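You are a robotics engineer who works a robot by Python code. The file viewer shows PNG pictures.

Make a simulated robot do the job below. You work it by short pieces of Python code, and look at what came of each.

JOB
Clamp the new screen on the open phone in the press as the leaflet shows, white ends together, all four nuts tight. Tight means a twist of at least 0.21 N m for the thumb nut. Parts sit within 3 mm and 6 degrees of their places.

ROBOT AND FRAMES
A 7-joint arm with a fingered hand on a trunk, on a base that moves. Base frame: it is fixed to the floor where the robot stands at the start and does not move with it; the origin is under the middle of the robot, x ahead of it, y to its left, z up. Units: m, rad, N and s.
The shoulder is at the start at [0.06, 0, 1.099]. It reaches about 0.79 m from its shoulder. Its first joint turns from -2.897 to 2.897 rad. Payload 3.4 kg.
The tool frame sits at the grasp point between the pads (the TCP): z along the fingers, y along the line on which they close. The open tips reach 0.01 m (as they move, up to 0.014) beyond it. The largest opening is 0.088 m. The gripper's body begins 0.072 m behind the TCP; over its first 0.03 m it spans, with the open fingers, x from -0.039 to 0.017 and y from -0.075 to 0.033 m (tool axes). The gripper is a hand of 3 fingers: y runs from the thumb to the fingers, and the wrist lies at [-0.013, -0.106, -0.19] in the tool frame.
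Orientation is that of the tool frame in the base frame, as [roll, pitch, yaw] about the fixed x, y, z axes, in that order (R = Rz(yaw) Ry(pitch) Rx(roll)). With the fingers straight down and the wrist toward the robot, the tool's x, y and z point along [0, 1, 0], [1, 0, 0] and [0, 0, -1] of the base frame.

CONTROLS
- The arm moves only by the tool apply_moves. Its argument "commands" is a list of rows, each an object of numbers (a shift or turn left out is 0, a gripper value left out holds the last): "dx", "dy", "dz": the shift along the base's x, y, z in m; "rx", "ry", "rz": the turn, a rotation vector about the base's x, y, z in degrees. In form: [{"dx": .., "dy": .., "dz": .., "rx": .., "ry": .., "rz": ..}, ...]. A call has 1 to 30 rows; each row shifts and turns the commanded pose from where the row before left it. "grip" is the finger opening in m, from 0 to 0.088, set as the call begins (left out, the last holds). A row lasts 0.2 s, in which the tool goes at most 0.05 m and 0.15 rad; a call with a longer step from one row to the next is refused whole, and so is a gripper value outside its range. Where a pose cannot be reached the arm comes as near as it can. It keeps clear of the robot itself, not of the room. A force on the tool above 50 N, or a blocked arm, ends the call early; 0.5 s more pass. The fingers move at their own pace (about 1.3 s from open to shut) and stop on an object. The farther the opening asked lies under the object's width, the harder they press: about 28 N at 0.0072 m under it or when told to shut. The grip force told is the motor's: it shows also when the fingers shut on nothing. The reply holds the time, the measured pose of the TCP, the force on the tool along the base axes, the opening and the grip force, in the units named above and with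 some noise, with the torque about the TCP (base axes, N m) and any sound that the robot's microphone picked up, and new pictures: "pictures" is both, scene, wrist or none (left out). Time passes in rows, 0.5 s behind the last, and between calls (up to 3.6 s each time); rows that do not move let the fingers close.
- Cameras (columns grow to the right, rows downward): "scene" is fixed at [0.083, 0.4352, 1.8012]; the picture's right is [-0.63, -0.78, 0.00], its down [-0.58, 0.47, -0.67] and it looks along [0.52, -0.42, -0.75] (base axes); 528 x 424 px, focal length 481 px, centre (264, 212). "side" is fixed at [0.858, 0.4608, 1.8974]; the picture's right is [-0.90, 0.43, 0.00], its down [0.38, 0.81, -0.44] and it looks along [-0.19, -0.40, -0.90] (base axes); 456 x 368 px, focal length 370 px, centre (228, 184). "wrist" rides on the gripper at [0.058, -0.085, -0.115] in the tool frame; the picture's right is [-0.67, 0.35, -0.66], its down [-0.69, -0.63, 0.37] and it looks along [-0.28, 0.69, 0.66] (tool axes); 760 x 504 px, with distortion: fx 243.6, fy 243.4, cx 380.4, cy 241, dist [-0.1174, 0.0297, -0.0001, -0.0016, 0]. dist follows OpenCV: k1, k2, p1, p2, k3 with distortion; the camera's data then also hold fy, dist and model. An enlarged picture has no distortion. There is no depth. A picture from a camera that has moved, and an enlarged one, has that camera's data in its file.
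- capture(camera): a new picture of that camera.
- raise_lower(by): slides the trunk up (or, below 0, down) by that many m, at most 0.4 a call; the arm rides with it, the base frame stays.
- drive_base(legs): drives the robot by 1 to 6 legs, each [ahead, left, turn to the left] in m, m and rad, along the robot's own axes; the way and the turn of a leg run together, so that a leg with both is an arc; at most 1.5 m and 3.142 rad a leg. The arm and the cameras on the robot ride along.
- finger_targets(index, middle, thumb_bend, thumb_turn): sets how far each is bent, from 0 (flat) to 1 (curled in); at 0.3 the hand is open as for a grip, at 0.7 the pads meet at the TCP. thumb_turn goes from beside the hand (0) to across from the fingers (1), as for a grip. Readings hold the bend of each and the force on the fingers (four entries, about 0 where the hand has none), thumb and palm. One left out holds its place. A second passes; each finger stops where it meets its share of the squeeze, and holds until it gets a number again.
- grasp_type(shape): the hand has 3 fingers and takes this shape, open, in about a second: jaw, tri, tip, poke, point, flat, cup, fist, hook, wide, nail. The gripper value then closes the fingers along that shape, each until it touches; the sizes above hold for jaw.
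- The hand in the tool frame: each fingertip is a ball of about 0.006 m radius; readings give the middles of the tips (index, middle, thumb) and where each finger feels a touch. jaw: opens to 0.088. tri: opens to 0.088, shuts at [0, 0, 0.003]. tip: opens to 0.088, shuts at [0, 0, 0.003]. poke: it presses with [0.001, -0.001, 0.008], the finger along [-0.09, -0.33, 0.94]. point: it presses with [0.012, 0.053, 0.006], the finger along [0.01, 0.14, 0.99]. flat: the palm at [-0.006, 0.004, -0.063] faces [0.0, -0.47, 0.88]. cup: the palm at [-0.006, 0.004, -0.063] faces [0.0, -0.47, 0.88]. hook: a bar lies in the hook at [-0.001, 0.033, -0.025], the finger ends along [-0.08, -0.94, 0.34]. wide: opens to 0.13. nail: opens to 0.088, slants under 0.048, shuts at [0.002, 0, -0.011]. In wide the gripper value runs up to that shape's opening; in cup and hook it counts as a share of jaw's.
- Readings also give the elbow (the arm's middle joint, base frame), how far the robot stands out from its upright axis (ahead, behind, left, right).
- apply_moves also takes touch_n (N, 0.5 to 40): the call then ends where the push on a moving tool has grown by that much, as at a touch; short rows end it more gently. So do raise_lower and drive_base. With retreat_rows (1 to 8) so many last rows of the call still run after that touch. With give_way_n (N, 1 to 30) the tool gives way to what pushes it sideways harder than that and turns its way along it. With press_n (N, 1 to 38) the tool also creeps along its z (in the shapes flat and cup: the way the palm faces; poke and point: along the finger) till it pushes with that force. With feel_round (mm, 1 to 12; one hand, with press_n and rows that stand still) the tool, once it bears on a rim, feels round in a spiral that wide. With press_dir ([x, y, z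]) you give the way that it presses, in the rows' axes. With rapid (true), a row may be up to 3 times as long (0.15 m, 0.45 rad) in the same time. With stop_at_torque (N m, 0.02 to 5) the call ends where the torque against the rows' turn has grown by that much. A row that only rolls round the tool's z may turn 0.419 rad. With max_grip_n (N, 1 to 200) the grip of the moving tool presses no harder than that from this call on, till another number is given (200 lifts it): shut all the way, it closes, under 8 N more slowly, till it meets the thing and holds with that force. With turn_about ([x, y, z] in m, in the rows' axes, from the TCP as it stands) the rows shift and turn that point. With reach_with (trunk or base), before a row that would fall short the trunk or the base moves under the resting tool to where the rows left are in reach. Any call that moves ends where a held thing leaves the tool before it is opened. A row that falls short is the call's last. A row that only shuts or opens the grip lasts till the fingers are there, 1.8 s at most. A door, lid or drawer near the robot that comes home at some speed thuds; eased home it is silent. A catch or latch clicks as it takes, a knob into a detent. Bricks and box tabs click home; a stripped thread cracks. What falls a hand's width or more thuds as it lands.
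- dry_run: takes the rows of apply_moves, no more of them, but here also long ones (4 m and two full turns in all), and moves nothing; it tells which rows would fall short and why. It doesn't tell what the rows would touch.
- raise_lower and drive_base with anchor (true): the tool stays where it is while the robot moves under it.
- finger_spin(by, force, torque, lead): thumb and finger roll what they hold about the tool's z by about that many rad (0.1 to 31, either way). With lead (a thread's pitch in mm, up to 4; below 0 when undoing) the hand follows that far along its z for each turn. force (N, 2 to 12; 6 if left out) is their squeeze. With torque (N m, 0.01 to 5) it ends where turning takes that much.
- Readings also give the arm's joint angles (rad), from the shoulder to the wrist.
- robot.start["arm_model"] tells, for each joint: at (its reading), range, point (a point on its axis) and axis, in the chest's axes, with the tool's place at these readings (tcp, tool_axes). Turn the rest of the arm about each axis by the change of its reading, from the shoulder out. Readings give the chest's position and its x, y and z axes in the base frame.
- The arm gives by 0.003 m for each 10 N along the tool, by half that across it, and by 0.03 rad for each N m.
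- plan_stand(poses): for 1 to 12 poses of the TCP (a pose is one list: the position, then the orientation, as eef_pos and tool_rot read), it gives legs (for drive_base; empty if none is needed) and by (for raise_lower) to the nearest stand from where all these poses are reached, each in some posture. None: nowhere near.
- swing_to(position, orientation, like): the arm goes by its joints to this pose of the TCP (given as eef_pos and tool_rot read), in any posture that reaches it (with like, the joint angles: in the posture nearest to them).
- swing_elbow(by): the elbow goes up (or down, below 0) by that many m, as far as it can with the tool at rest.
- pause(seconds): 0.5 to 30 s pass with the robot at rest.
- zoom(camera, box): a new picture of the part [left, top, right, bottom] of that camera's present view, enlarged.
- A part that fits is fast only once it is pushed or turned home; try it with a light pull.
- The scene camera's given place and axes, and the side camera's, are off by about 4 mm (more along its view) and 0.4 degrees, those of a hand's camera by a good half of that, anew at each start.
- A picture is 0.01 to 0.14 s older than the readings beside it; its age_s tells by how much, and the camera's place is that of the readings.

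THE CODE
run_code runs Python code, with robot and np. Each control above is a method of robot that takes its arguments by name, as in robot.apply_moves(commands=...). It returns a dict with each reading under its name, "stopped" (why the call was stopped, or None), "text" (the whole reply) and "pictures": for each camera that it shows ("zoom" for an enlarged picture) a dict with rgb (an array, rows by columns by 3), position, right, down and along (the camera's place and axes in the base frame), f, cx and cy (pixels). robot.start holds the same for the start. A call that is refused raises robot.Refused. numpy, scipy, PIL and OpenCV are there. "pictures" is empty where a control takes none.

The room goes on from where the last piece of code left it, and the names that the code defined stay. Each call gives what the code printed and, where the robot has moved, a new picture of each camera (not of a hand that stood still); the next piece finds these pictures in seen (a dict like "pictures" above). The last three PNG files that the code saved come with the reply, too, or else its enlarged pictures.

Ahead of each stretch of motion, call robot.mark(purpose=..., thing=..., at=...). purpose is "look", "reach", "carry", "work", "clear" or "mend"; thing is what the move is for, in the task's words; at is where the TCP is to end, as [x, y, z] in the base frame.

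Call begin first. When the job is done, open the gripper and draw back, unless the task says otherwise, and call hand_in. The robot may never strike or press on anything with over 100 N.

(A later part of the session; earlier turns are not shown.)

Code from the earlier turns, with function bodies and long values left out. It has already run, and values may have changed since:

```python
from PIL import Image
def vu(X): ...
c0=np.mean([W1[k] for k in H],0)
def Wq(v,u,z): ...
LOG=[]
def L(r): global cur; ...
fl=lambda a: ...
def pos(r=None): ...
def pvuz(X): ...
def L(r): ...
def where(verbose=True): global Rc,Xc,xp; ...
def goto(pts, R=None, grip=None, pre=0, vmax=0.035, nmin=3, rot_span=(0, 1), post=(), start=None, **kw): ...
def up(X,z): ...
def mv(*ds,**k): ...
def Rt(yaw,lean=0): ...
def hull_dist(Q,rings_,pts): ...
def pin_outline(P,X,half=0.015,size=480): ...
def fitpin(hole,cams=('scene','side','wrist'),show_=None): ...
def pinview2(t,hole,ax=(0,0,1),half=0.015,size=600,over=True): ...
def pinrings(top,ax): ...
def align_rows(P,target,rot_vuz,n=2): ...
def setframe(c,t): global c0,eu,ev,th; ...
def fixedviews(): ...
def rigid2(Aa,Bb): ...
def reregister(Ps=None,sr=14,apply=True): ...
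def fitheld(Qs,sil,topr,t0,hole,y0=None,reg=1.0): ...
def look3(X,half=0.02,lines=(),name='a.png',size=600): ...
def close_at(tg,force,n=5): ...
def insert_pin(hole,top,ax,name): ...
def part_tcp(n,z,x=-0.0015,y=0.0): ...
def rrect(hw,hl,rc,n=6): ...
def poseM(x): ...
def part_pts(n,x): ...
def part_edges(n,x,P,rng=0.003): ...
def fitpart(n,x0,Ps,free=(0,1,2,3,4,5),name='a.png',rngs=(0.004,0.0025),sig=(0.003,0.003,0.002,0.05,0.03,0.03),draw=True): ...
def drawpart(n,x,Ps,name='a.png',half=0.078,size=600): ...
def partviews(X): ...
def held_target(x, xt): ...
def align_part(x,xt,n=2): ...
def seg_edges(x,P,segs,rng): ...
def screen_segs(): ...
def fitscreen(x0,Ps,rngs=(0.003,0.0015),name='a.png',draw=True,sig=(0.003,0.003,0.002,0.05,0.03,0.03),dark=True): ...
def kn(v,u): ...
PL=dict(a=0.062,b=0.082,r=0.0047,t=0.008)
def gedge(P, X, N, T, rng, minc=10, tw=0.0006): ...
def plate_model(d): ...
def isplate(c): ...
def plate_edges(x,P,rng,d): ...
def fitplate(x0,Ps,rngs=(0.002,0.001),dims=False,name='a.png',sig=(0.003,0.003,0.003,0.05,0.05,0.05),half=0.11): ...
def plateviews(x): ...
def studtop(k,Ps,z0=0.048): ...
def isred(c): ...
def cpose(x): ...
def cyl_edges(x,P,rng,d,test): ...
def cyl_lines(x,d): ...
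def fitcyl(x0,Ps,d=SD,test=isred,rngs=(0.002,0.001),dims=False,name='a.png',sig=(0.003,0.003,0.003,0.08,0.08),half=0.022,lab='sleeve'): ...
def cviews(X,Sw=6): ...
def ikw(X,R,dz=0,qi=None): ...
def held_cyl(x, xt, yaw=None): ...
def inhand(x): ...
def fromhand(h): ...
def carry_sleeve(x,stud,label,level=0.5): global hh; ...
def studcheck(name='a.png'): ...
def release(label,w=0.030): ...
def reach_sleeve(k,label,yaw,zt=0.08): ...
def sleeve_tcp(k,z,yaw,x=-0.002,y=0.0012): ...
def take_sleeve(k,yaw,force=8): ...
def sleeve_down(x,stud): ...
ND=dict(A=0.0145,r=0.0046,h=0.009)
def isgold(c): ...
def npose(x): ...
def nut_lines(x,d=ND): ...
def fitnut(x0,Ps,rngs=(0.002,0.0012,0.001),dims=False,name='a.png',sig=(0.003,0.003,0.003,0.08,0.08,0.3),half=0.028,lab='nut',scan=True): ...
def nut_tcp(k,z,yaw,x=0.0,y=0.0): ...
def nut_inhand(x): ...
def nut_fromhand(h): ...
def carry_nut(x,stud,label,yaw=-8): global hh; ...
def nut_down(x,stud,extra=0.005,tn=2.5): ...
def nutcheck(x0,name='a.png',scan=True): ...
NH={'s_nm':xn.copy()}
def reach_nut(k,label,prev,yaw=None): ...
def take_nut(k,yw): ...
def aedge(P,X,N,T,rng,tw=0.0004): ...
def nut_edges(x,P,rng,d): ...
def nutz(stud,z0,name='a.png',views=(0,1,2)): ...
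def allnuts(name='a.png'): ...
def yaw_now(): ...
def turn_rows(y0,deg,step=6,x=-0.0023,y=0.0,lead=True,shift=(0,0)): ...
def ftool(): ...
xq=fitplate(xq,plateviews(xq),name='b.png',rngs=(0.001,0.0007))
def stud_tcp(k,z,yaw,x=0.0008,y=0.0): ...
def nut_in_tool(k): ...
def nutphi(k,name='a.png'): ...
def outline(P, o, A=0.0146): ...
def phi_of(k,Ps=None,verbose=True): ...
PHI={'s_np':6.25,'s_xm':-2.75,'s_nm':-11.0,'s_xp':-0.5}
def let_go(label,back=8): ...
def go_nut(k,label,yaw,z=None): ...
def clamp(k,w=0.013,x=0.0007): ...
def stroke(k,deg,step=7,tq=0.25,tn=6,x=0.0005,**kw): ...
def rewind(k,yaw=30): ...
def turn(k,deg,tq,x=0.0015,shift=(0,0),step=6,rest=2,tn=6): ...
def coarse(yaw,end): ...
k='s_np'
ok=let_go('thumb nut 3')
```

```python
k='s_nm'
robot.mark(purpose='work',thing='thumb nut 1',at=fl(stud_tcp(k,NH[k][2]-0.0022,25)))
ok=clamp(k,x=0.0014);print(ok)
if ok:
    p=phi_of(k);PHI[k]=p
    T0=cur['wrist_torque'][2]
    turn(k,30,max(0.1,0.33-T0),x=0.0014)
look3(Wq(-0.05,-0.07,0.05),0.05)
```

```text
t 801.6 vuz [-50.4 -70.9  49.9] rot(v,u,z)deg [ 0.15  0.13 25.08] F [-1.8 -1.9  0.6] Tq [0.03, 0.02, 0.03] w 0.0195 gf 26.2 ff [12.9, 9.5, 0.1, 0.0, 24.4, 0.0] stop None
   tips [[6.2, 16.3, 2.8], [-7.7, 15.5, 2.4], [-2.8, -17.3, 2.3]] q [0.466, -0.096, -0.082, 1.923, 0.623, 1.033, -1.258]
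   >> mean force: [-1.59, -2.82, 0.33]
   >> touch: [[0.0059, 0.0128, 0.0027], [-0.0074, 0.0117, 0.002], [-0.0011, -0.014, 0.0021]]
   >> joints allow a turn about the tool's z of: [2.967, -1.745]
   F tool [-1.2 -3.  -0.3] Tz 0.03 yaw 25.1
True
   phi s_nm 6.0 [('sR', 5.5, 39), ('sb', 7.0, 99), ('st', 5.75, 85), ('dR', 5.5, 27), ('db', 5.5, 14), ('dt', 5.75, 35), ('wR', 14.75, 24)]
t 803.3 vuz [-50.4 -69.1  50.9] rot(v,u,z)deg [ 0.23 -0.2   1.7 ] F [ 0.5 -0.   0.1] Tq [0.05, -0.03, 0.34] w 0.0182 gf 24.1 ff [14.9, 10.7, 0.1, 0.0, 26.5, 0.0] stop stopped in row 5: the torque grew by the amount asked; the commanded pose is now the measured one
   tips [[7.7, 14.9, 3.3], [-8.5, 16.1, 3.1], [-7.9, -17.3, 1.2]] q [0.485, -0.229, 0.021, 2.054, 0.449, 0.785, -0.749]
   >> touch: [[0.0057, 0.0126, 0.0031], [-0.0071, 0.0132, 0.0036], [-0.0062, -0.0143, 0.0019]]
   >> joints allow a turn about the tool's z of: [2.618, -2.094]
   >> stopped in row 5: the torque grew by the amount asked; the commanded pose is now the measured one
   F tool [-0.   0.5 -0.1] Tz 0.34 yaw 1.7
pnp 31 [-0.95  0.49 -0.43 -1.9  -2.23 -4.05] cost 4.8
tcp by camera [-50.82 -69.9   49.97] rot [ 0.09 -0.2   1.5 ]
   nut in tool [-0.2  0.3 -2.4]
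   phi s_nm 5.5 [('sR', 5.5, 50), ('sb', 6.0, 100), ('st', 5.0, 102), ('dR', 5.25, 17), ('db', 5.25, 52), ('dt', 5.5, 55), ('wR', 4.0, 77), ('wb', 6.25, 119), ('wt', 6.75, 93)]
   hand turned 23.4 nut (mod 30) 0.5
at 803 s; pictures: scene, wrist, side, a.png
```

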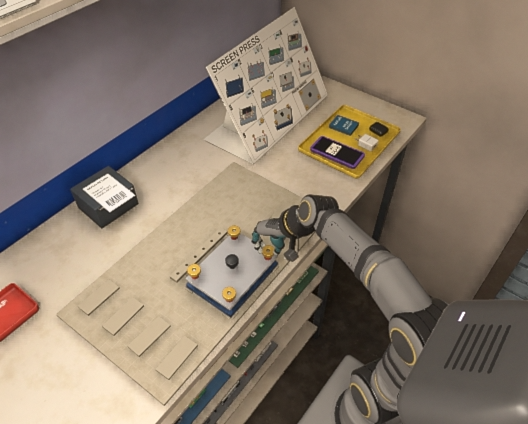

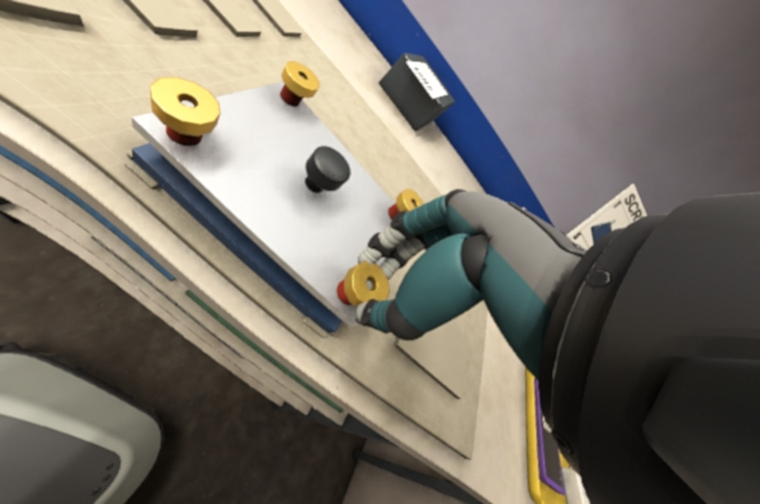

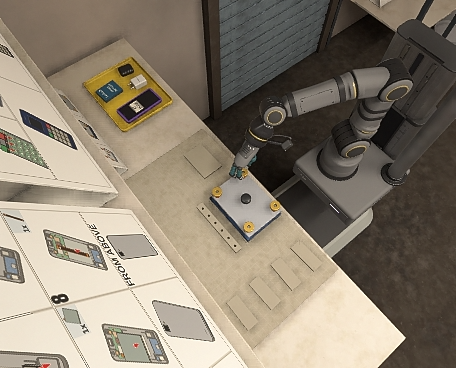

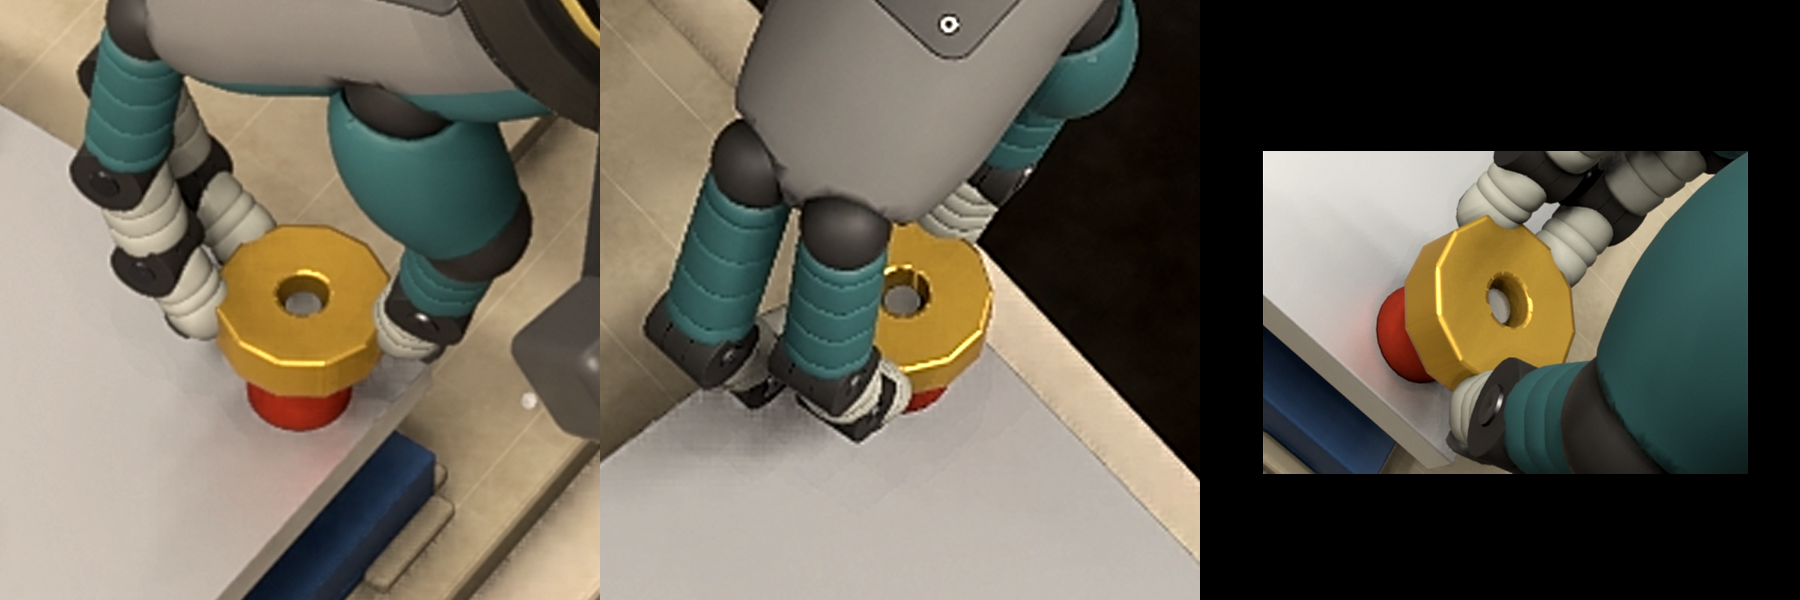

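```python
turn('s_nm',6,0.09,x=0.0002,step=1.2,rest=1)
look3(Wq(-0.05,-0.07,0.05),0.05)
```

```text
t 804.3 vuz [-45.9 -65.8  49.7] rot(v,u,z)deg [ 0.35 -0.32  1.76] F [10.5  4.5 -0.4] Tq [-0.03, -0.03, 0.01] w 0.0118 gf 22.9 ff [0.0, 9.9, 0.0, 0.0, 16.0, 0.0] stop stopped in row 2: the force on the tool changed by as much as was asked; the commanded pose now lies on the row's line, as far along as the tool got
   tips [[6.8, 9.5, 2.4], [-7.2, 12.3, 3.1], [12.7, 4.9, -5.2]] q [0.48, -0.225, 0.024, 2.053, 0.45, 0.78, -0.744]
   >> touch: [-, [-0.0072, 0.0088, 0.0022], [0.0095, 0.0029, -0.0001]]
   >> joints allow a turn about the tool's z of: [2.618, -2.094]
   >> stopped in row 2: the force on the tool changed by as much as was asked; the commanded pose now lies on the row's line, as far along as the tool got
   F tool [ 4.2 10.6  0.5] Tz 0.01 yaw 1.8
pnp 32 [-0.42 -0.7  -1.3  -1.5  -1.64 -1.61] cost 4.0
tcp by camera [-46.34 -65.75  49.36] rot [ 0.18 -0.31  1.9 ]
   nut in tool [-4.2 -4.3 -3. ]
   phi s_nm 7.5 [('sR', 14.25, 14), ('sb', 8.0, 110), ('st', 9.75, 57), ('wb', 6.5, 137), ('wt', 7.25, 64)]
   hand turned -0.1 nut (mod 30) 28.0
at 804 s; pictures: scene, wrist, side, a.png
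```

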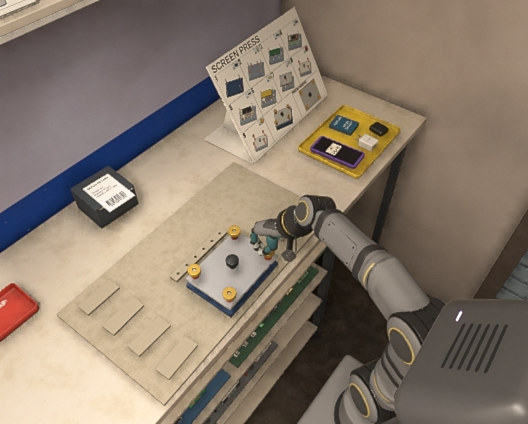

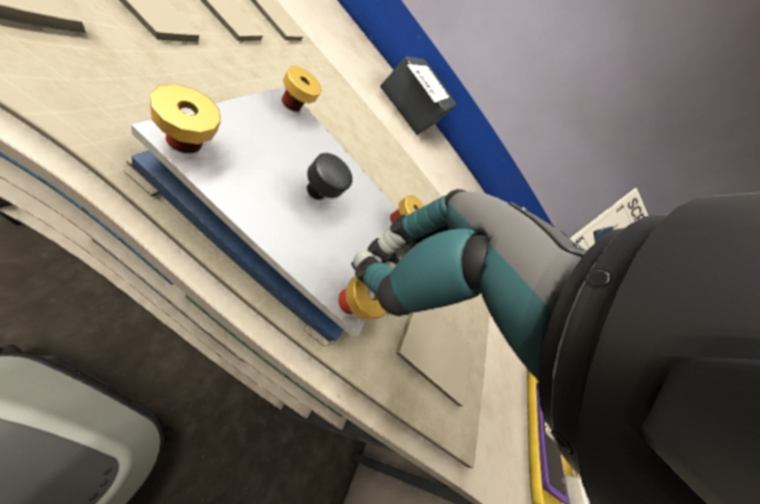

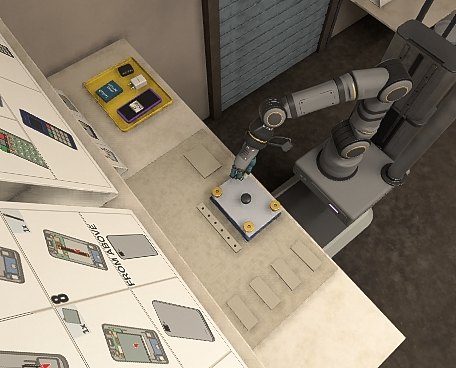

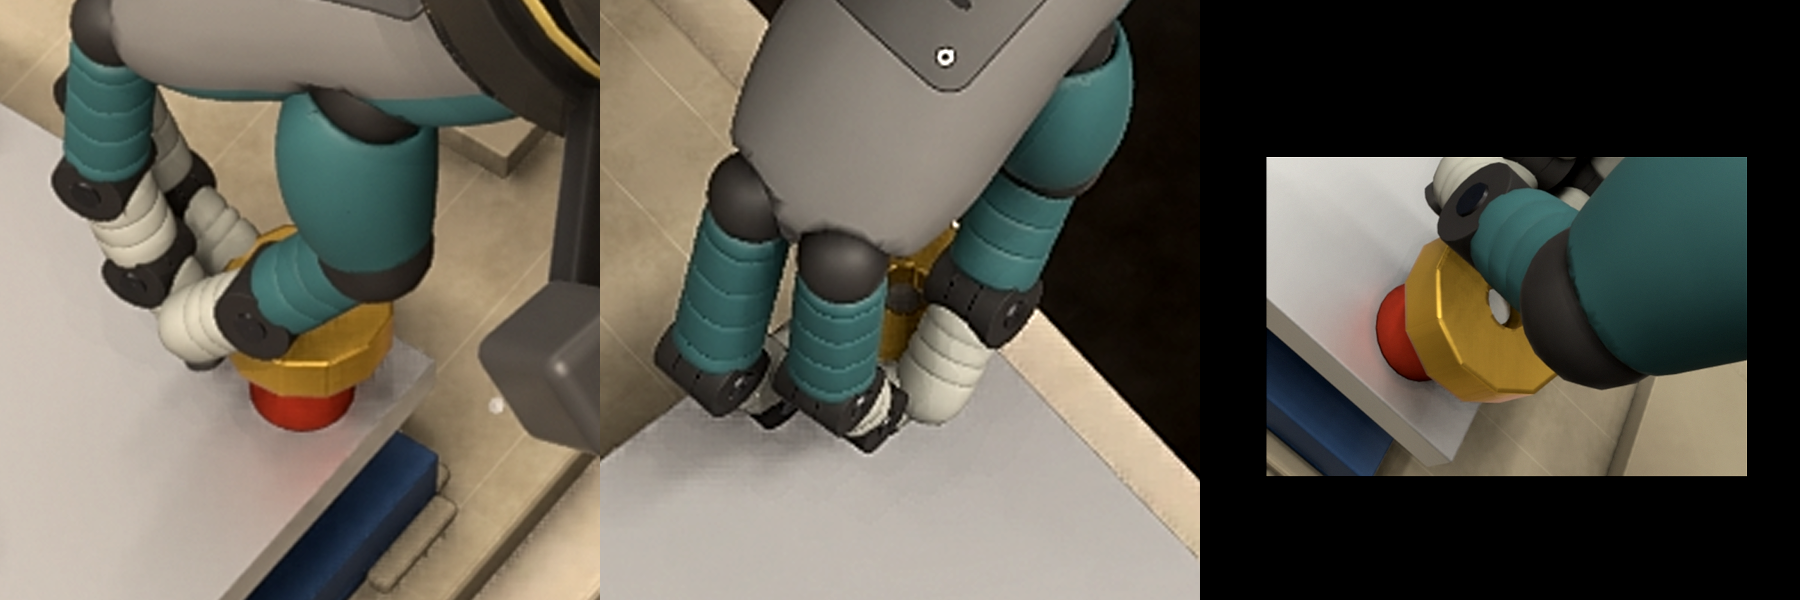

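```python
robot.mark(purpose='mend',thing='thumb nut 1',at=fl(up(Xc,0.066)))
mv((0.0012,0.0005,0.001),(0,0,0.005),(0,0,0.006),(-0.002,-0.002,0.004),(0,0,0),grip=0.038)
where()
look3(Wq(-0.05,-0.07,0.05),0.05)
```

```text
t 805.8 vuz [-50.7 -71.7  65. ] rot(v,u,z)deg [ 0.35 -0.2   1.7 ] F [-0.3  0.2  0.1] Tq [-0.01, -0.01, 0.05] w 0.039 gf 0.0 ff [0.1, 0.1, 0.1, 0.1, 0.1, 0.0] stop None
   tips [[6.8, 25.4, 2.8], [-7.1, 24.8, 3.7], [0.1, -25.5, 1.3]] q [0.487, -0.236, 0.017, 2.012, 0.431, 0.834, -0.724]
   >> joints allow a turn about the tool's z of: [2.443, -1.92]
pnp 38 [-0.32  1.53 -1.61 -1.19 -2.67 -0.19] cost 7.1
tcp by camera [-51.07 -70.23  65.7 ] rot [ 0.17 -0.2   1.8 ]
at 806 s; pictures: scene, wrist, side, a.png
```

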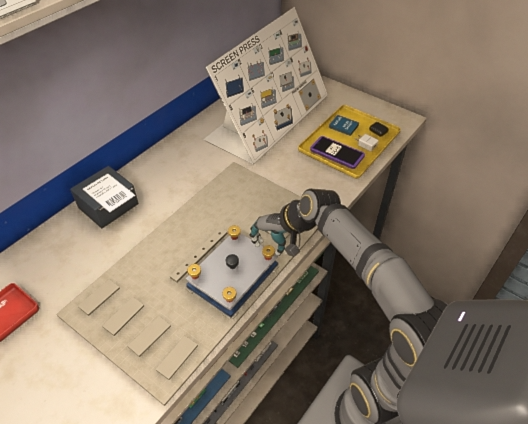

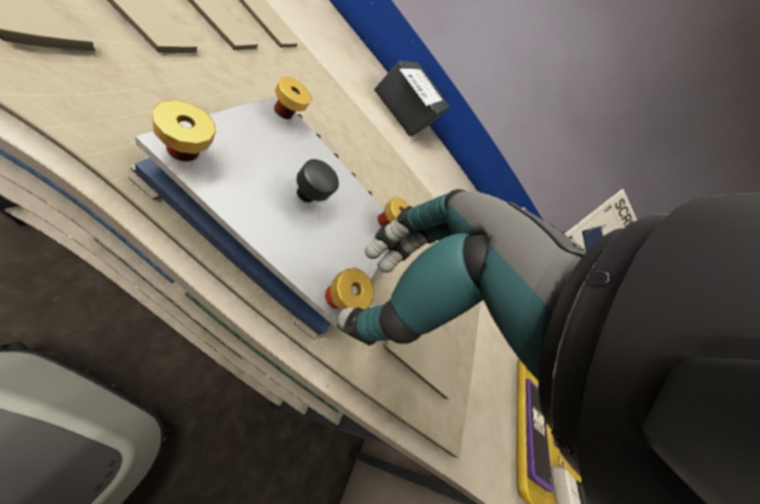

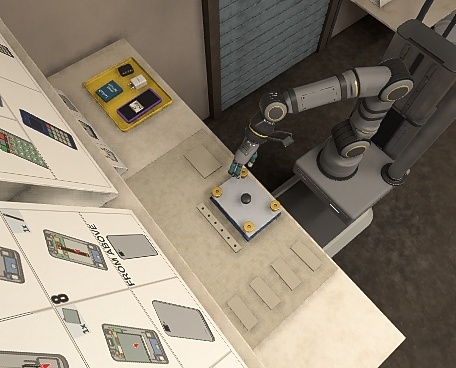

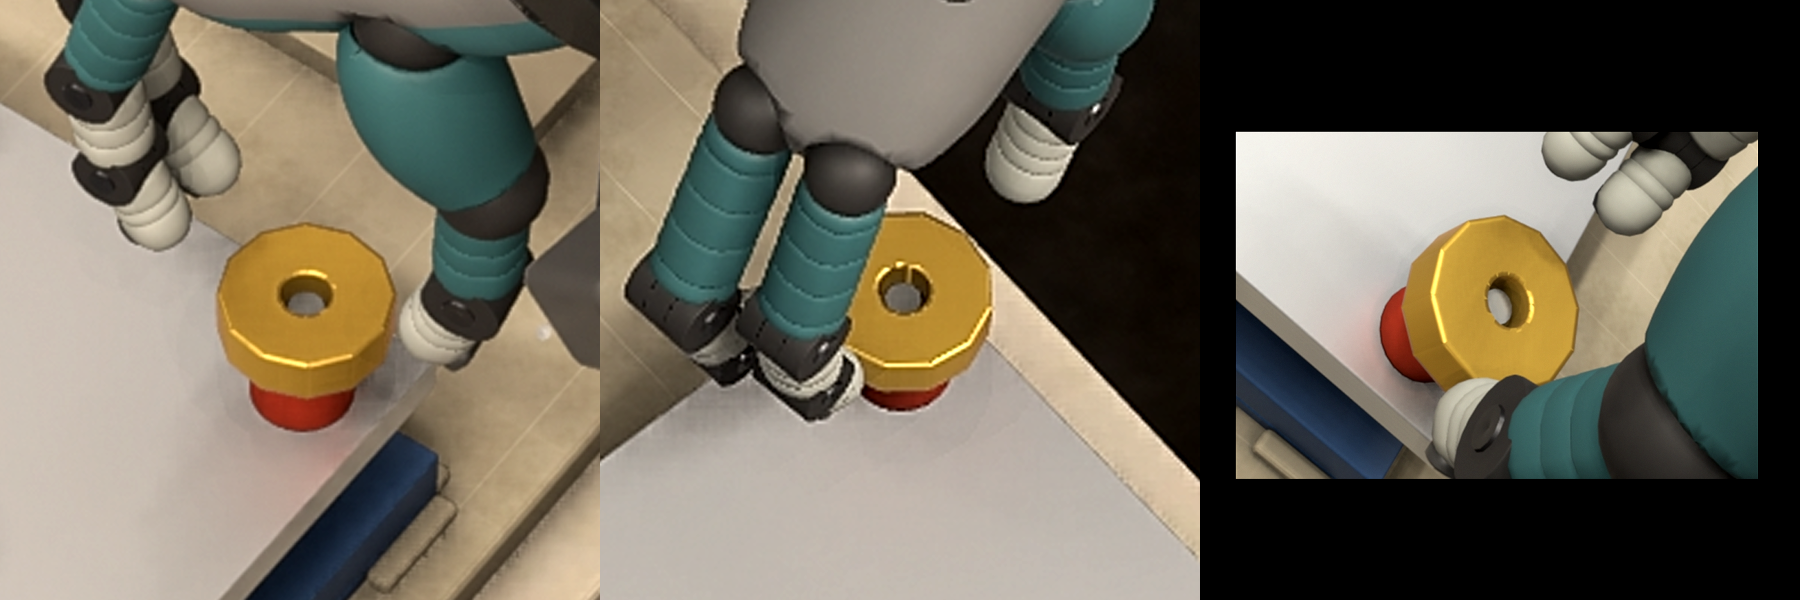

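```python
reregister(sr=6)
where()
p=phi_of('s_nm');print('was',5.5,'now',p);PHI['s_nm']=p
look3(Wq(-0.05,-0.07,0.047),0.03)
```

```text
mat shift [-0.34 -0.15] deg -0.02 n 249 249 err 0.34
pnp 37 [-0.61  1.33 -1.58 -1.29 -2.66 -0.45] cost 7.0
tcp by camera [-51.05 -70.24  65.73] rot [ 0.16 -0.19  1.8 ]
   phi s_nm -8.25 [('sR', -8.75, 123), ('sb', -9.0, 116), ('st', -7.5, 96), ('dR', -11.0, 46), ('db', -6.0, 60), ('dt', -8.75, 88), ('wR', -10.75, 59), ('wb', -7.25, 91), ('wt', -7.25, 54)]
was 5.5 now -8.25
at 806 s; pictures: a.png
```

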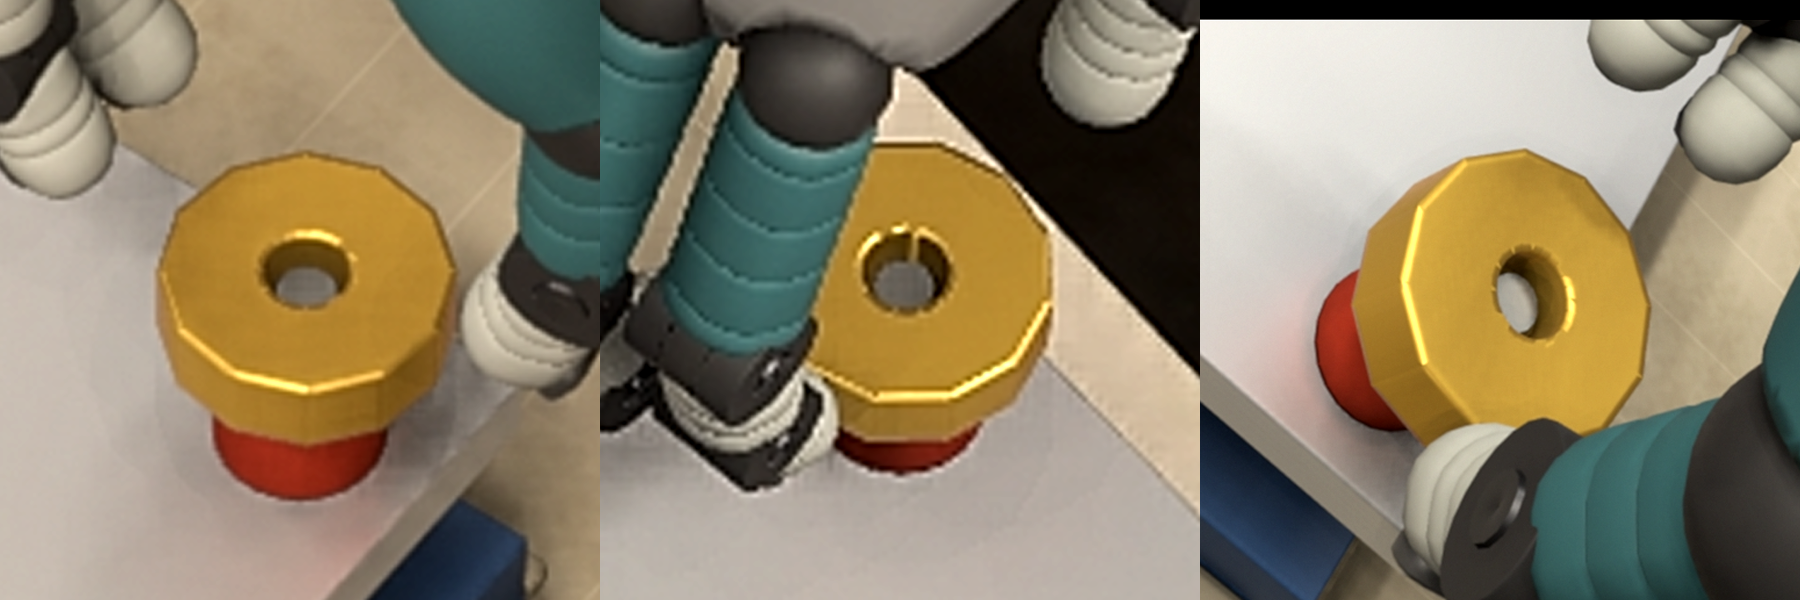

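```python
k='s_nm';yaw=20
tg=stud_tcp(k,NH[k][2]-0.0022,yaw,x=0.0012)
robot.mark(purpose='mend',thing='thumb nut 1',at=fl(tg))
goto([up(tg,0.064),tg],Rt(yaw),rot_span=(0,0.8),vmax=0.01)
where();nut_in_tool(k)
ok=cur['stopped'] is None and max(cur['finger forces'])<1.5 and clamp(k,x=0.0012);print(ok)
if ok:
    p=phi_of(k);PHI[k]=p
    T0=cur['wrist_torque'][2]
    robot.mark(purpose='work',thing='thumb nut 1',at=fl(tg))
    turn(k,16,max(0.1,0.30-T0),x=0.0012,step=4,rest=3)
look3(Wq(-0.05,-0.07,0.05),0.05)
```

```text
t 807.3 vuz [-49.4 -70.7  50.2] rot(v,u,z)deg [ 0.14 -0.13 19.88] F [ 0.1  0.1 -0.7] Tq [0.0, -0.02, 0.01] w 0.0384 gf 0.1 ff [0.0, 0.0, 0.0, 0.0, 0.0, 0.0] stop None
   tips [[6.8, 25.4, 2.8], [-7.1, 24.8, 3.7], [0.1, -25.5, 1.3]] q [0.438, -0.131, -0.093, 1.96, 0.597, 0.969, -1.159]
   >> joints allow a turn about the tool's z of: [2.967, -1.745]
pnp 35 [ 0.38 -0.38  0.82 -1.48 -4.09 -0.5 ] cost 7.0
tcp by camera [-50.01 -70.8   50.39] rot [-0.04 -0.11 19.86]
   nut in tool [ 0.9 -0.2 -2. ]
t 809.5 vuz [-49.7 -70.5  50. ] rot(v,u,z)deg [ 0.25 -0.11 19.88] F [-1.9  1.5  0.1] Tq [0.03, -0.03, 0.04] w 0.0181 gf 20.3 ff [7.9, 9.9, 0.0, 0.1, 18.5, 0.0] stop None
   tips [[6.9, 14.1, 3.4], [-7.0, 17.0, 4.3], [0.3, -18.4, 3.1]] q [0.438, -0.131, -0.093, 1.96, 0.599, 0.969, -1.161]
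   >> mean force: [-1.71, 0.36, 0.39]
   >> touch: [[0.0055, 0.0119, 0.0032], [-0.0073, 0.012, 0.0041], [0.0003, -0.0147, 0.0015]]
   >> joints allow a turn about the tool's z of: [2.967, -1.745]
   F tool [ 1.3 -1.2 -0.4] Tz 0.04 yaw 19.9
True
   phi s_nm -8.75 [('sR', -11.0, 34), ('sb', -9.5, 114), ('st', -8.75, 77), ('dR', -7.0, 24), ('db', -7.0, 22), ('dt', -9.5, 42), ('wR', -13.5, 56), ('wb', -7.25, 51), ('wt', -7.5, 45)]
t 811.1 vuz [-49.7 -70.2  49.8] rot(v,u,z)deg [-0.06  0.03  4.07] F [-0.4  1.7 -0.4] Tq [0.0, -0.03, 0.08] w 0.0181 gf 20.6 ff [7.4, 11.8, 0.0, 0.0, 19.8, 0.1] stop None
   tips [[6.9, 14.1, 3.4], [-7.8, 15.9, 4.3], [0.3, -18.4, 3.1]] q [0.461, -0.218, -0.01, 2.044, 0.459, 0.803, -0.799]
   >> mean force: [-1.73, 2.59, -0.09]
   >> touch: [[0.0051, 0.0127, 0.0024], [-0.0077, 0.0126, 0.0047], [-0.0013, -0.0151, 0.0015]]
   >> joints allow a turn about the tool's z of: [2.618, -2.094]
   F tool [ 3.  -0.8  0.1] Tz 0.08 yaw 4.1
pnp 31 [-1.42  0.18 -1.39 -3.04 -3.5  -0.77] cost 6.3
tcp by camera [-50.38 -69.88  49.94] rot [-0.27 -0.06  4.04]
   nut in tool [-0.2 -0.1 -2.4]
   phi s_nm 5.5 [('sR', 5.25, 122), ('sb', 4.75, 79), ('st', 7.0, 94), ('db', 5.25, 51), ('dt', 5.5, 44), ('wR', 4.0, 106), ('wb', 6.0, 83), ('wt', 6.75, 66)]
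   hand turned 15.8 nut (mod 30) 15.75
at 811 s; pictures: scene, wrist, side, a.png
```

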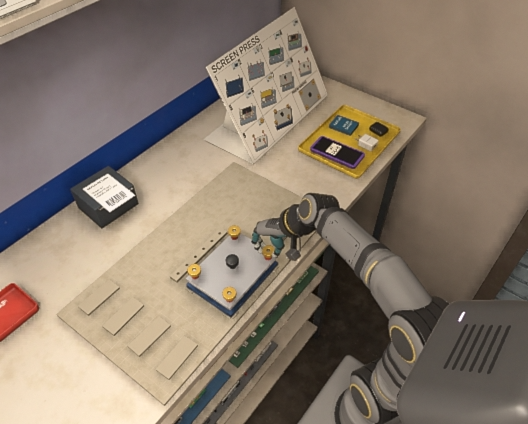

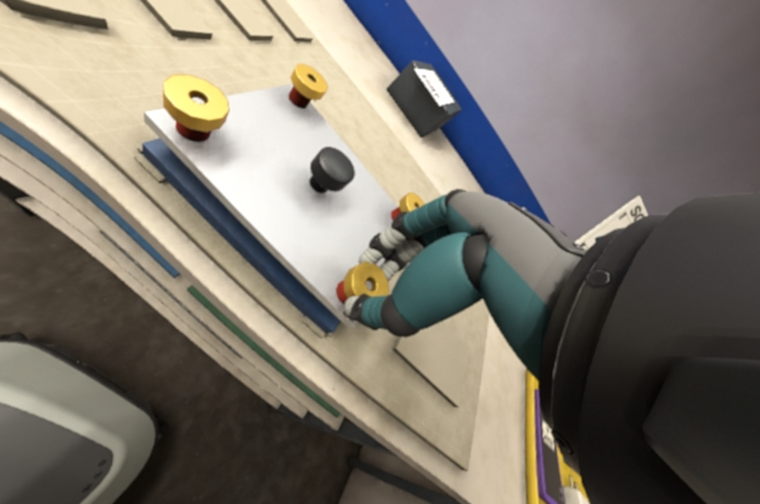

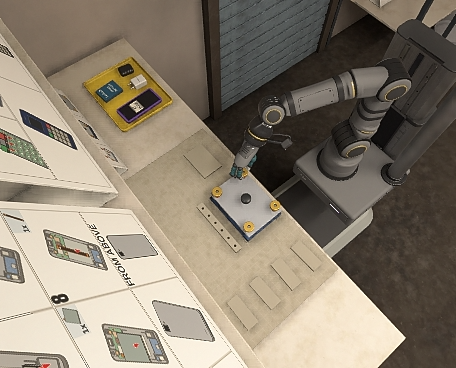

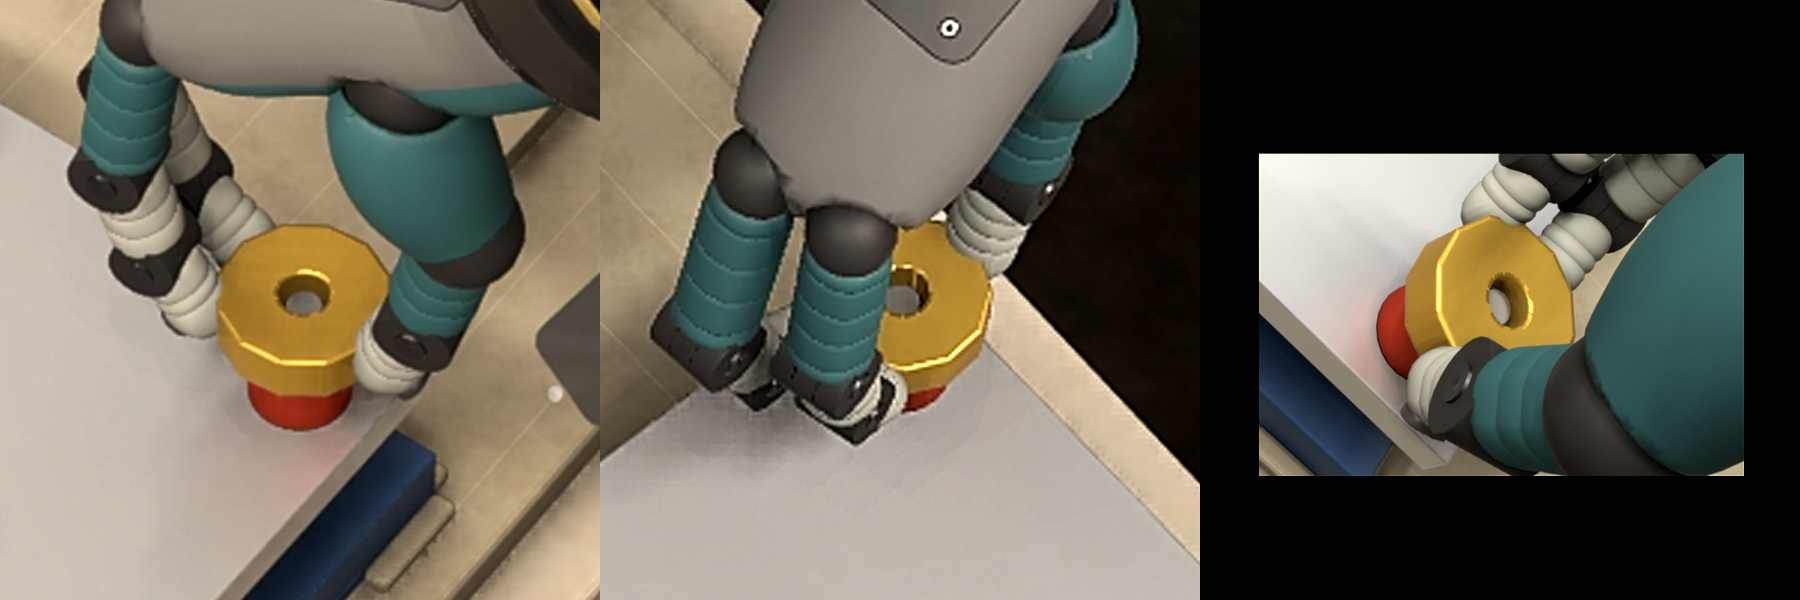

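```python
turn('s_nm',24,0.19,x=0.0010,step=6,rest=0,shift=(0.0004,0.0))
look3(Wq(-0.05,-0.07,0.05),0.05)
```

```text
t 812.5 vuz [-49.6 -70.7  49.7] rot(v,u,z)deg [ -0.04  -0.2  -19.88] F [1.7 0.8 0. ] Tq [0.06, -0.03, 0.17] w 0.0177 gf 19.3 ff [10.2, 8.9, 0.1, 0.0, 18.1, 0.0] stop None
   tips [[8.7, 15.1, 2.5], [-7.9, 14.6, 2.7], [-5.6, -17.2, 2.4]] q [0.599, -0.298, 0.225, 2.108, 0.141, 0.677, -0.113]
   >> touch: [[0.0068, 0.0121, 0.0027], [-0.0067, 0.0122, 0.0031], [-0.0039, -0.0139, 0.0022]]
   >> joints allow a turn about the tool's z of: [2.269, -2.443]
   F tool [1.3 1.3 0. ] Tz 0.17 yaw -19.9
pnp 41 [-0.26  0.23 -0.99 -1.8  -0.64  3.64] cost 5.3
tcp by camera [-50.45 -70.1   49.82] rot [ -0.11  -0.23 -19.77]
   nut in tool [ 0.  -0.1 -2.5]
   phi s_nm 5.75 [('sR', 9.0, 40), ('dR', 6.25, 29), ('db', 4.75, 69), ('dt', 5.0, 56), ('wR', 5.25, 90), ('wb', 5.25, 84), ('wt', 5.75, 87)]
   hand turned 23.9 nut (mod 30) 29.75
at 812 s; pictures: scene, wrist, side, a.png
```

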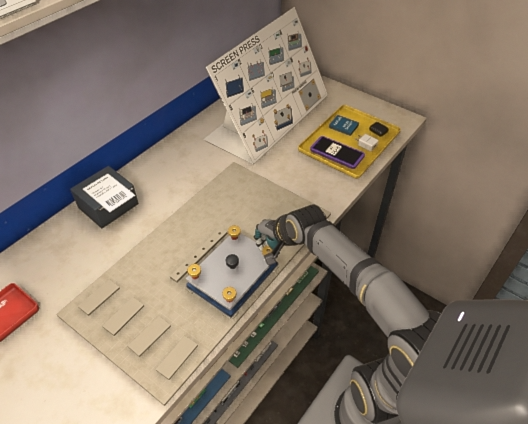

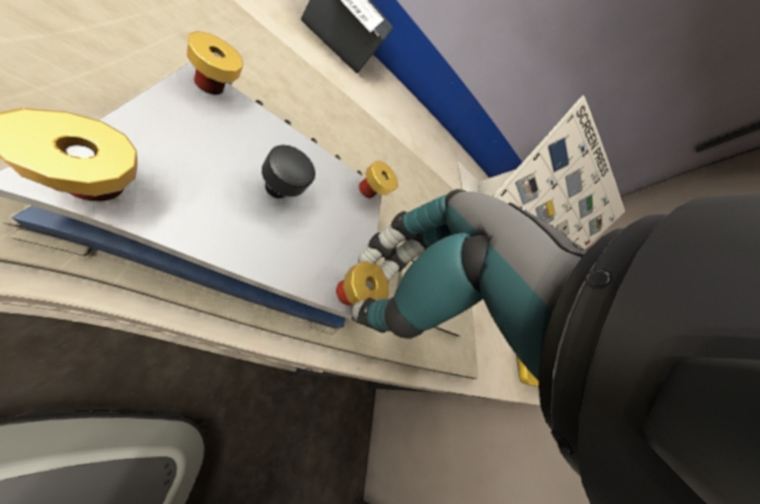

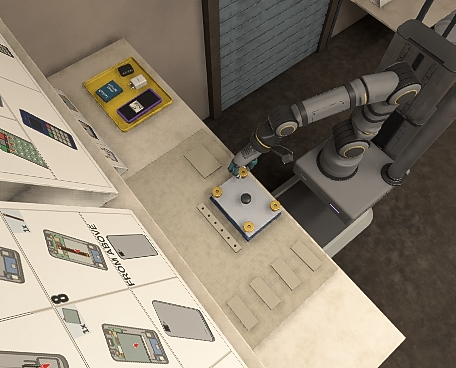

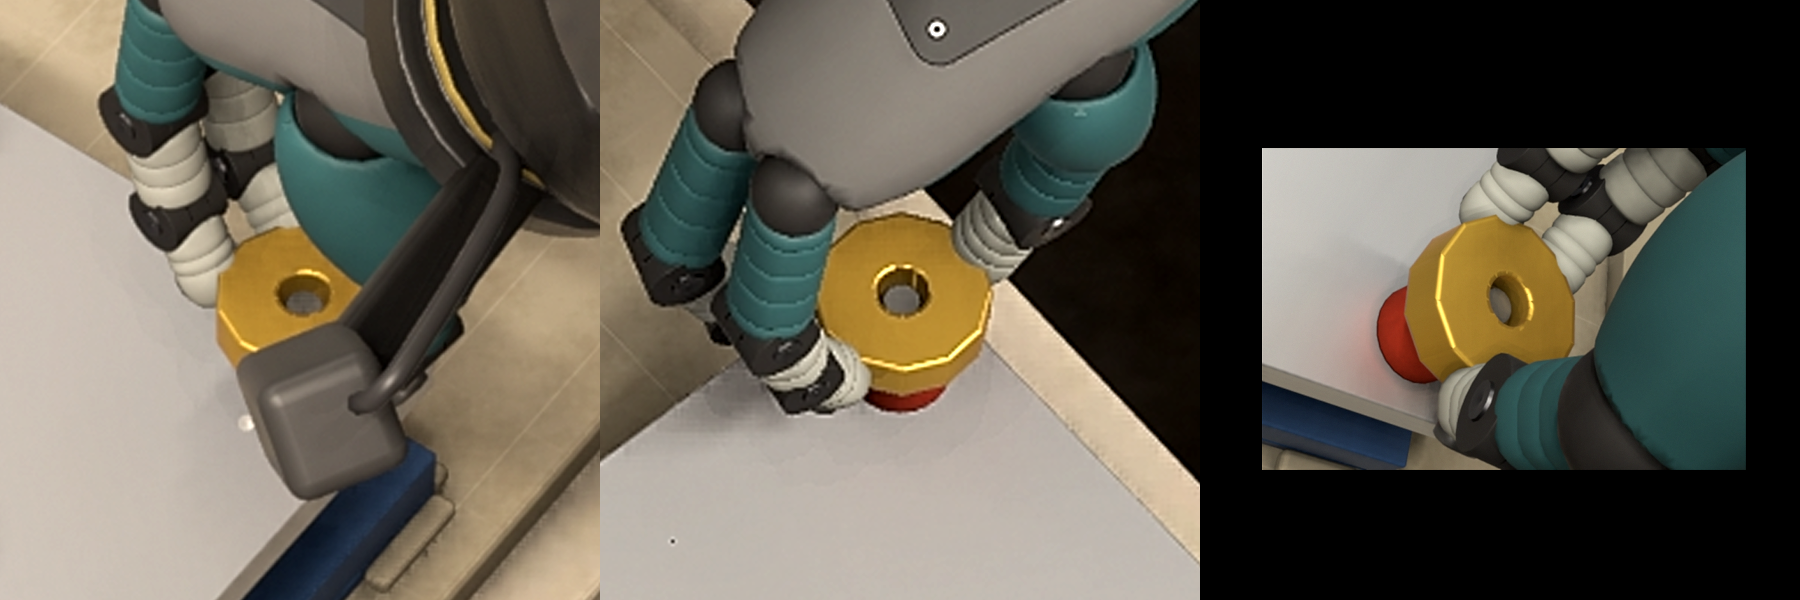

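```python
print('xq',xq)
xq2=fitplate(xq,plateviews(xq),name='b.png',rngs=(0.001,0.0007))
print(xq2)
print(robot.capture(camera='side').get('time_s'))
```

```text
xq [-0.001  -0.0004  0.0262  0.0013 -0.001   0.0006]
plate v,u,ztop [-0.81 -0.36 25.83] yaw,rv,ru [-0.12 -0.23 -0.11] n [107, 113, 91, 11, 29, 14] mad 0.052 
[-0.0008 -0.0004  0.0258 -0.002  -0.0041 -0.0019]
None
at 812 s; pictures: b.png
```

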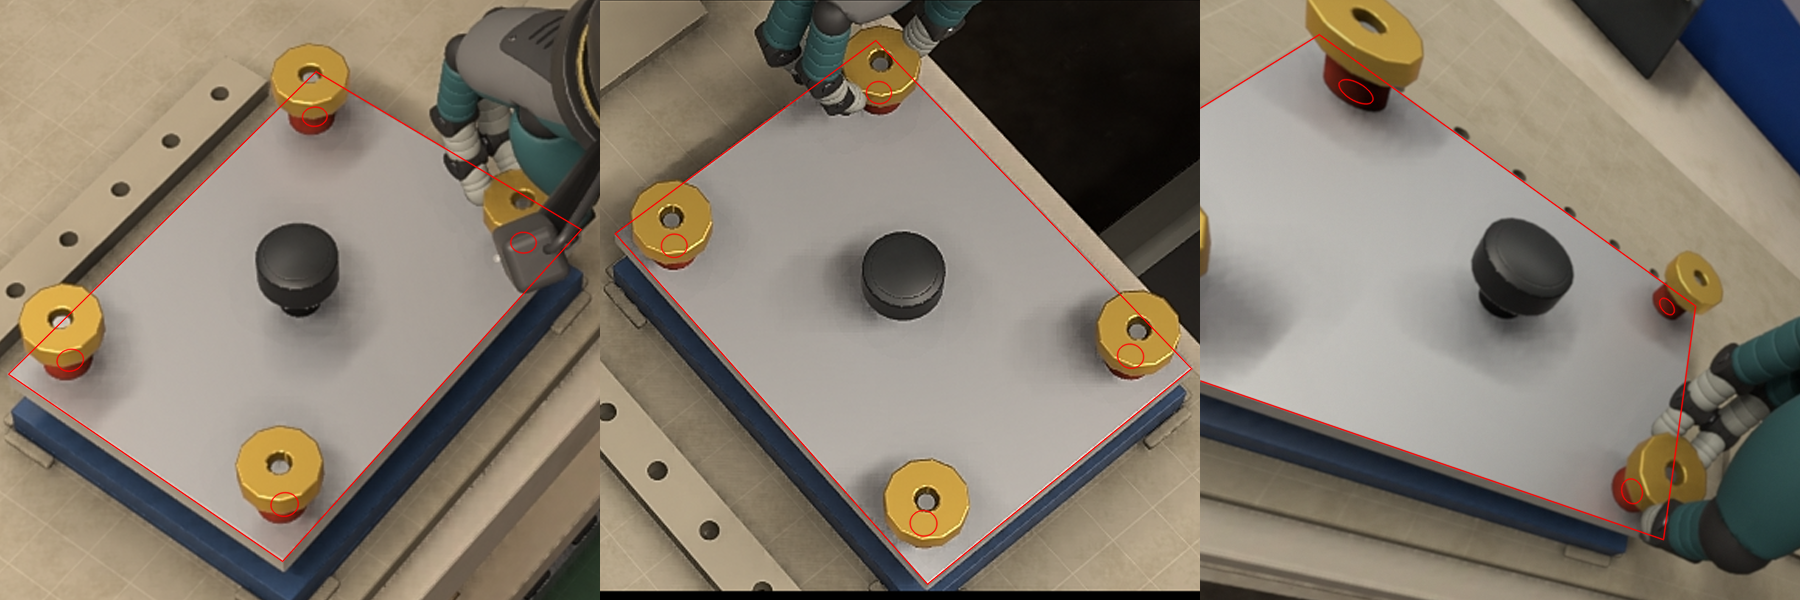

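```python
for i,r in enumerate(LOG):
    t=r.get('text','')
    if 'roll' in t or 'strokes' in t or 'sound' in t.lower() or 'heard' in t.lower():
        std=('time_s','eef_pos','tool_rot','wrist_force','grip_width','grasp_force','shape','bend','finger forces','fingertips','joint angles','elbow','trunk travel','robot x','stands out','chest','touch','joints allow','mean force')
        print(i,r['time_s'],np.round((vu(pos(r))-[0,0,c0[2]])*1000,1),[ln for ln in t.split('\n') if not ln.startswith(std)])
print(ND,PL)
import os;print(sorted(os.listdir('.')))
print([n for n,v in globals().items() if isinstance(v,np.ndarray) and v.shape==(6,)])
Image.fromarray(seen['side']['rgb'][150:260,190:300]).save('a.png')
```

```text
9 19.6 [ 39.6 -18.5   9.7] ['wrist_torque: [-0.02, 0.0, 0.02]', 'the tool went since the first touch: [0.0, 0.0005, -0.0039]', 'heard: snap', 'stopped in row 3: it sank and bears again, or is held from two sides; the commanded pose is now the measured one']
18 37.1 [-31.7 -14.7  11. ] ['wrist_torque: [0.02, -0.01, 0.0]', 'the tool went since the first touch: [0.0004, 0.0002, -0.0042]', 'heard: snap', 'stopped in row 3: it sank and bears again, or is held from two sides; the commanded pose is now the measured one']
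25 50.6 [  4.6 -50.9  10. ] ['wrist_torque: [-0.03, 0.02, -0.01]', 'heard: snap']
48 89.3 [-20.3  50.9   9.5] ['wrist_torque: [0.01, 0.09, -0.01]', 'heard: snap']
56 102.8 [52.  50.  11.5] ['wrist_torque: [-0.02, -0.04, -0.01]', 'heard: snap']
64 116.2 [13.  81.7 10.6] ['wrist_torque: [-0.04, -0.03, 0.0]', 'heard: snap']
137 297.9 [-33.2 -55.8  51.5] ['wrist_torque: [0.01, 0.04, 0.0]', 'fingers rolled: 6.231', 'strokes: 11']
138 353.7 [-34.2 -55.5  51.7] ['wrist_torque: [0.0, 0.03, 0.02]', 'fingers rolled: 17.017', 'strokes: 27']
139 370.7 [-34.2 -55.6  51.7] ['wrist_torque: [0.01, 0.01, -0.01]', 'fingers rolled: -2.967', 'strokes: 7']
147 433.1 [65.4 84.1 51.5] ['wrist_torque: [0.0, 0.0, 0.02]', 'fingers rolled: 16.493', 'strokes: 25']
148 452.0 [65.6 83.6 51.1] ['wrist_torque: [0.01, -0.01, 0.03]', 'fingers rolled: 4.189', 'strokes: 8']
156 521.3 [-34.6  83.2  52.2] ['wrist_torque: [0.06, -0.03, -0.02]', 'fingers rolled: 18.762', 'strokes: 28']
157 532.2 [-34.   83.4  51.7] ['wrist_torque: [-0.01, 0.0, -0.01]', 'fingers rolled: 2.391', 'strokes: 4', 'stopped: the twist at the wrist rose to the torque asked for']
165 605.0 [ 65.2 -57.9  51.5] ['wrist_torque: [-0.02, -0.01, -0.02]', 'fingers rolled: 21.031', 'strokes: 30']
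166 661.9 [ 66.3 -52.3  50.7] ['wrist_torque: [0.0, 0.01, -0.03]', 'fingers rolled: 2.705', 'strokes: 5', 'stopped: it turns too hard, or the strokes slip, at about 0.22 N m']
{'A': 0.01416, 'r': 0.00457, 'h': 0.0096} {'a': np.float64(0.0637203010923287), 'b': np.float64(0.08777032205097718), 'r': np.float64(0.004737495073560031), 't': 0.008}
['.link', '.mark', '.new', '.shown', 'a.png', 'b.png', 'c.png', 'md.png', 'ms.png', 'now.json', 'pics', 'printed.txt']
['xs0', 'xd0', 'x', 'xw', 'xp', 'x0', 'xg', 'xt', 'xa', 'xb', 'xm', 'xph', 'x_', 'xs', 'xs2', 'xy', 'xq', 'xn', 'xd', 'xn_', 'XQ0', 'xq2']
at 812 s; pictures: a.png
```

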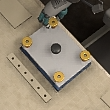

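```python
fs=sorted(os.listdir('pics'),key=lambda f:os.path.getmtime('pics/'+f));print(len(fs),fs[:10],fs[-30:])
Image.fromarray(seen['side']['rgb'][150:260,190:300]).save('a.png')
```

```text
7232 ['1779_zoom.png', '987_side.png', '1115_zoom.png', '669_zoom.json', '011_zoom.png', '3367_zoom.json', '1131_zoom.json', '3002_zoom.png', '516_wrist.png', '2845_zoom.png'] ['2727_zoom.png', '3415_zoom.json', '854_side.json', '935_zoom.json', '2990_zoom.png', '545_zoom.json', '2386_zoom.json', '2645_zoom.png', '1538_zoom.png', '2843_zoom.png', '2327_zoom.png', '2628_wrist.png', '3386_zoom.png', '1396_zoom.png', '1977_side.png', '3248_zoom.json', '3352_zoom.png', '1578_zoom.png', '1738_wrist.png', '2355_wrist.png', '2714_zoom.png', '2868_zoom.png', '2114_zoom.png', '793_scene.json', '1137_wrist.png', '1631_zoom.json', '2194_zoom.png', '564_zoom.json', '123_zoom.png', '3102_wrist.png']
at 812 s; pictures: a.png
```

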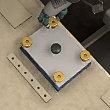

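```python
import json
Z=sorted([int(f.split('_')[0]) for f in os.listdir('pics') if f.endswith('_zoom.json')])
j=json.load(open(f'pics/{Z[-1]}_zoom.json'));print(Z[-1],j)
def loadz(i):
    j=json.load(open(f'pics/{i:03d}_zoom.json'));P={k:(np.array(v) if isinstance(v,list) else v) for k,v in j.items()}
    return P
rowsZ=[]
for i in Z:
    if i<2500: continue
    P=loadz(i)
    if P['position'][2]<1.3 and P['f']>1300:
        W=760/2;d=P['along']+P['right']*(380-P['cx'])/P['f']+P['down']*(252-P['cy'])/P['f']
        X=P['position']+d*((c0[2]+0.0525-P['position'][2])/d[2]);q=pvuz(X)*1000
        rowsZ.append((i,q[0],q[1],np.linalg.norm(X-P['position'])*1000))
print(len(rowsZ))
print([(i,round(a),round(b),round(c)) for i,a,b,c in rowsZ])
Image.fromarray(seen['side']['rgb'][150:260,190:300]).save('a.png')
```

```text
3530 {'position': [0.5105, 0.0756, 1.0391], 'right': [0.2798, -0.701, 0.656], 'down': [-0.6908, -0.6215, -0.3695], 'along': [0.6667, -0.3498, -0.6581], 'f': 1045.6, 'cx': 522.2, 'cy': 9.5, 'age_s': 0.098}
72
[(2570, -43, 75, 152), (2624, -52, 71, 150), (2693, -52, 70, 151), (2760, -50, 70, 153), (2768, 53, 69, 233), (2786, -50, 70, 154), (2792, -52, 71, 152), (2805, -50, 70, 153), (2819, -50, -70, 152), (2825, -52, -70, 151), (2841, -51, -70, 155), (2847, -50, -67, 153), (2868, -51, -70, 154), (2874, -50, -67, 152), (2888, -51, -70, 152), (2894, -49, -67, 151), (2908, -51, -70, 153), (2914, -50, -67, 151), (2931, 50, 70, 151), (2937, 48, 70, 150), (2953, 49, 70, 151), (2959, 50, 73, 149), (2973, 50, 70, 152), (2979, 51, 73, 150), (2993, 50, 71, 151), (2999, 52, 72, 149), (3006, 52, 72, 149), (3019, 49, 70, 152), (3027, 48, 72, 150), (3041, 49, 70, 152), (3047, 50, 73, 150), (3061, 49, 70, 152), (3067, 50, 71, 151), (3081, 49, -70, 153), (3087, 48, -70, 152), (3103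, 49, -70, 152), (3109, 48, -69, 151), (3123, 49, -70, 156), (3129, 49, -68, 154), (3143, 49, -70, 154), (3153, 49, -68, 153), (3167, -50, 70, 153), (3205, -52, 69, 151), (3216, -50, 70, 152), (3229, -51, 70, 152), (3235, -52, 71, 151), (3252, -50, 69, 152), (3265, -51, 70, 152), (3271, -52, 69, 151), (3285, -51, 70, 151), (3291, -52, 71, 150), (3307, -50, 69, 152), (3320, -51, 70, 151), (3326, -52, 70, 150), (3340, -51, 70, 152), (3346, -52, 71, 151), (3360, -51, 70, 152), (3373, -51, -70, 153), (3379, -52, -70, 152), (3390, -51, -70, 152), (3403, -51, -70, 152), (3409, -52, -69, 151), (3423, -51, -70, 152), (3429, -52, -69, 151), (3441, -52, -69, 164), (3457, -52, -70, 165), (3463, -55, -68, 162), (3478, -51, -70, 152), (3491, -51, -70, 152), (3497, -53, -69, 151), (3511, -51, -70, 153), (3517, -52, -68, 151)]
at 812 s; pictures: a.png
```

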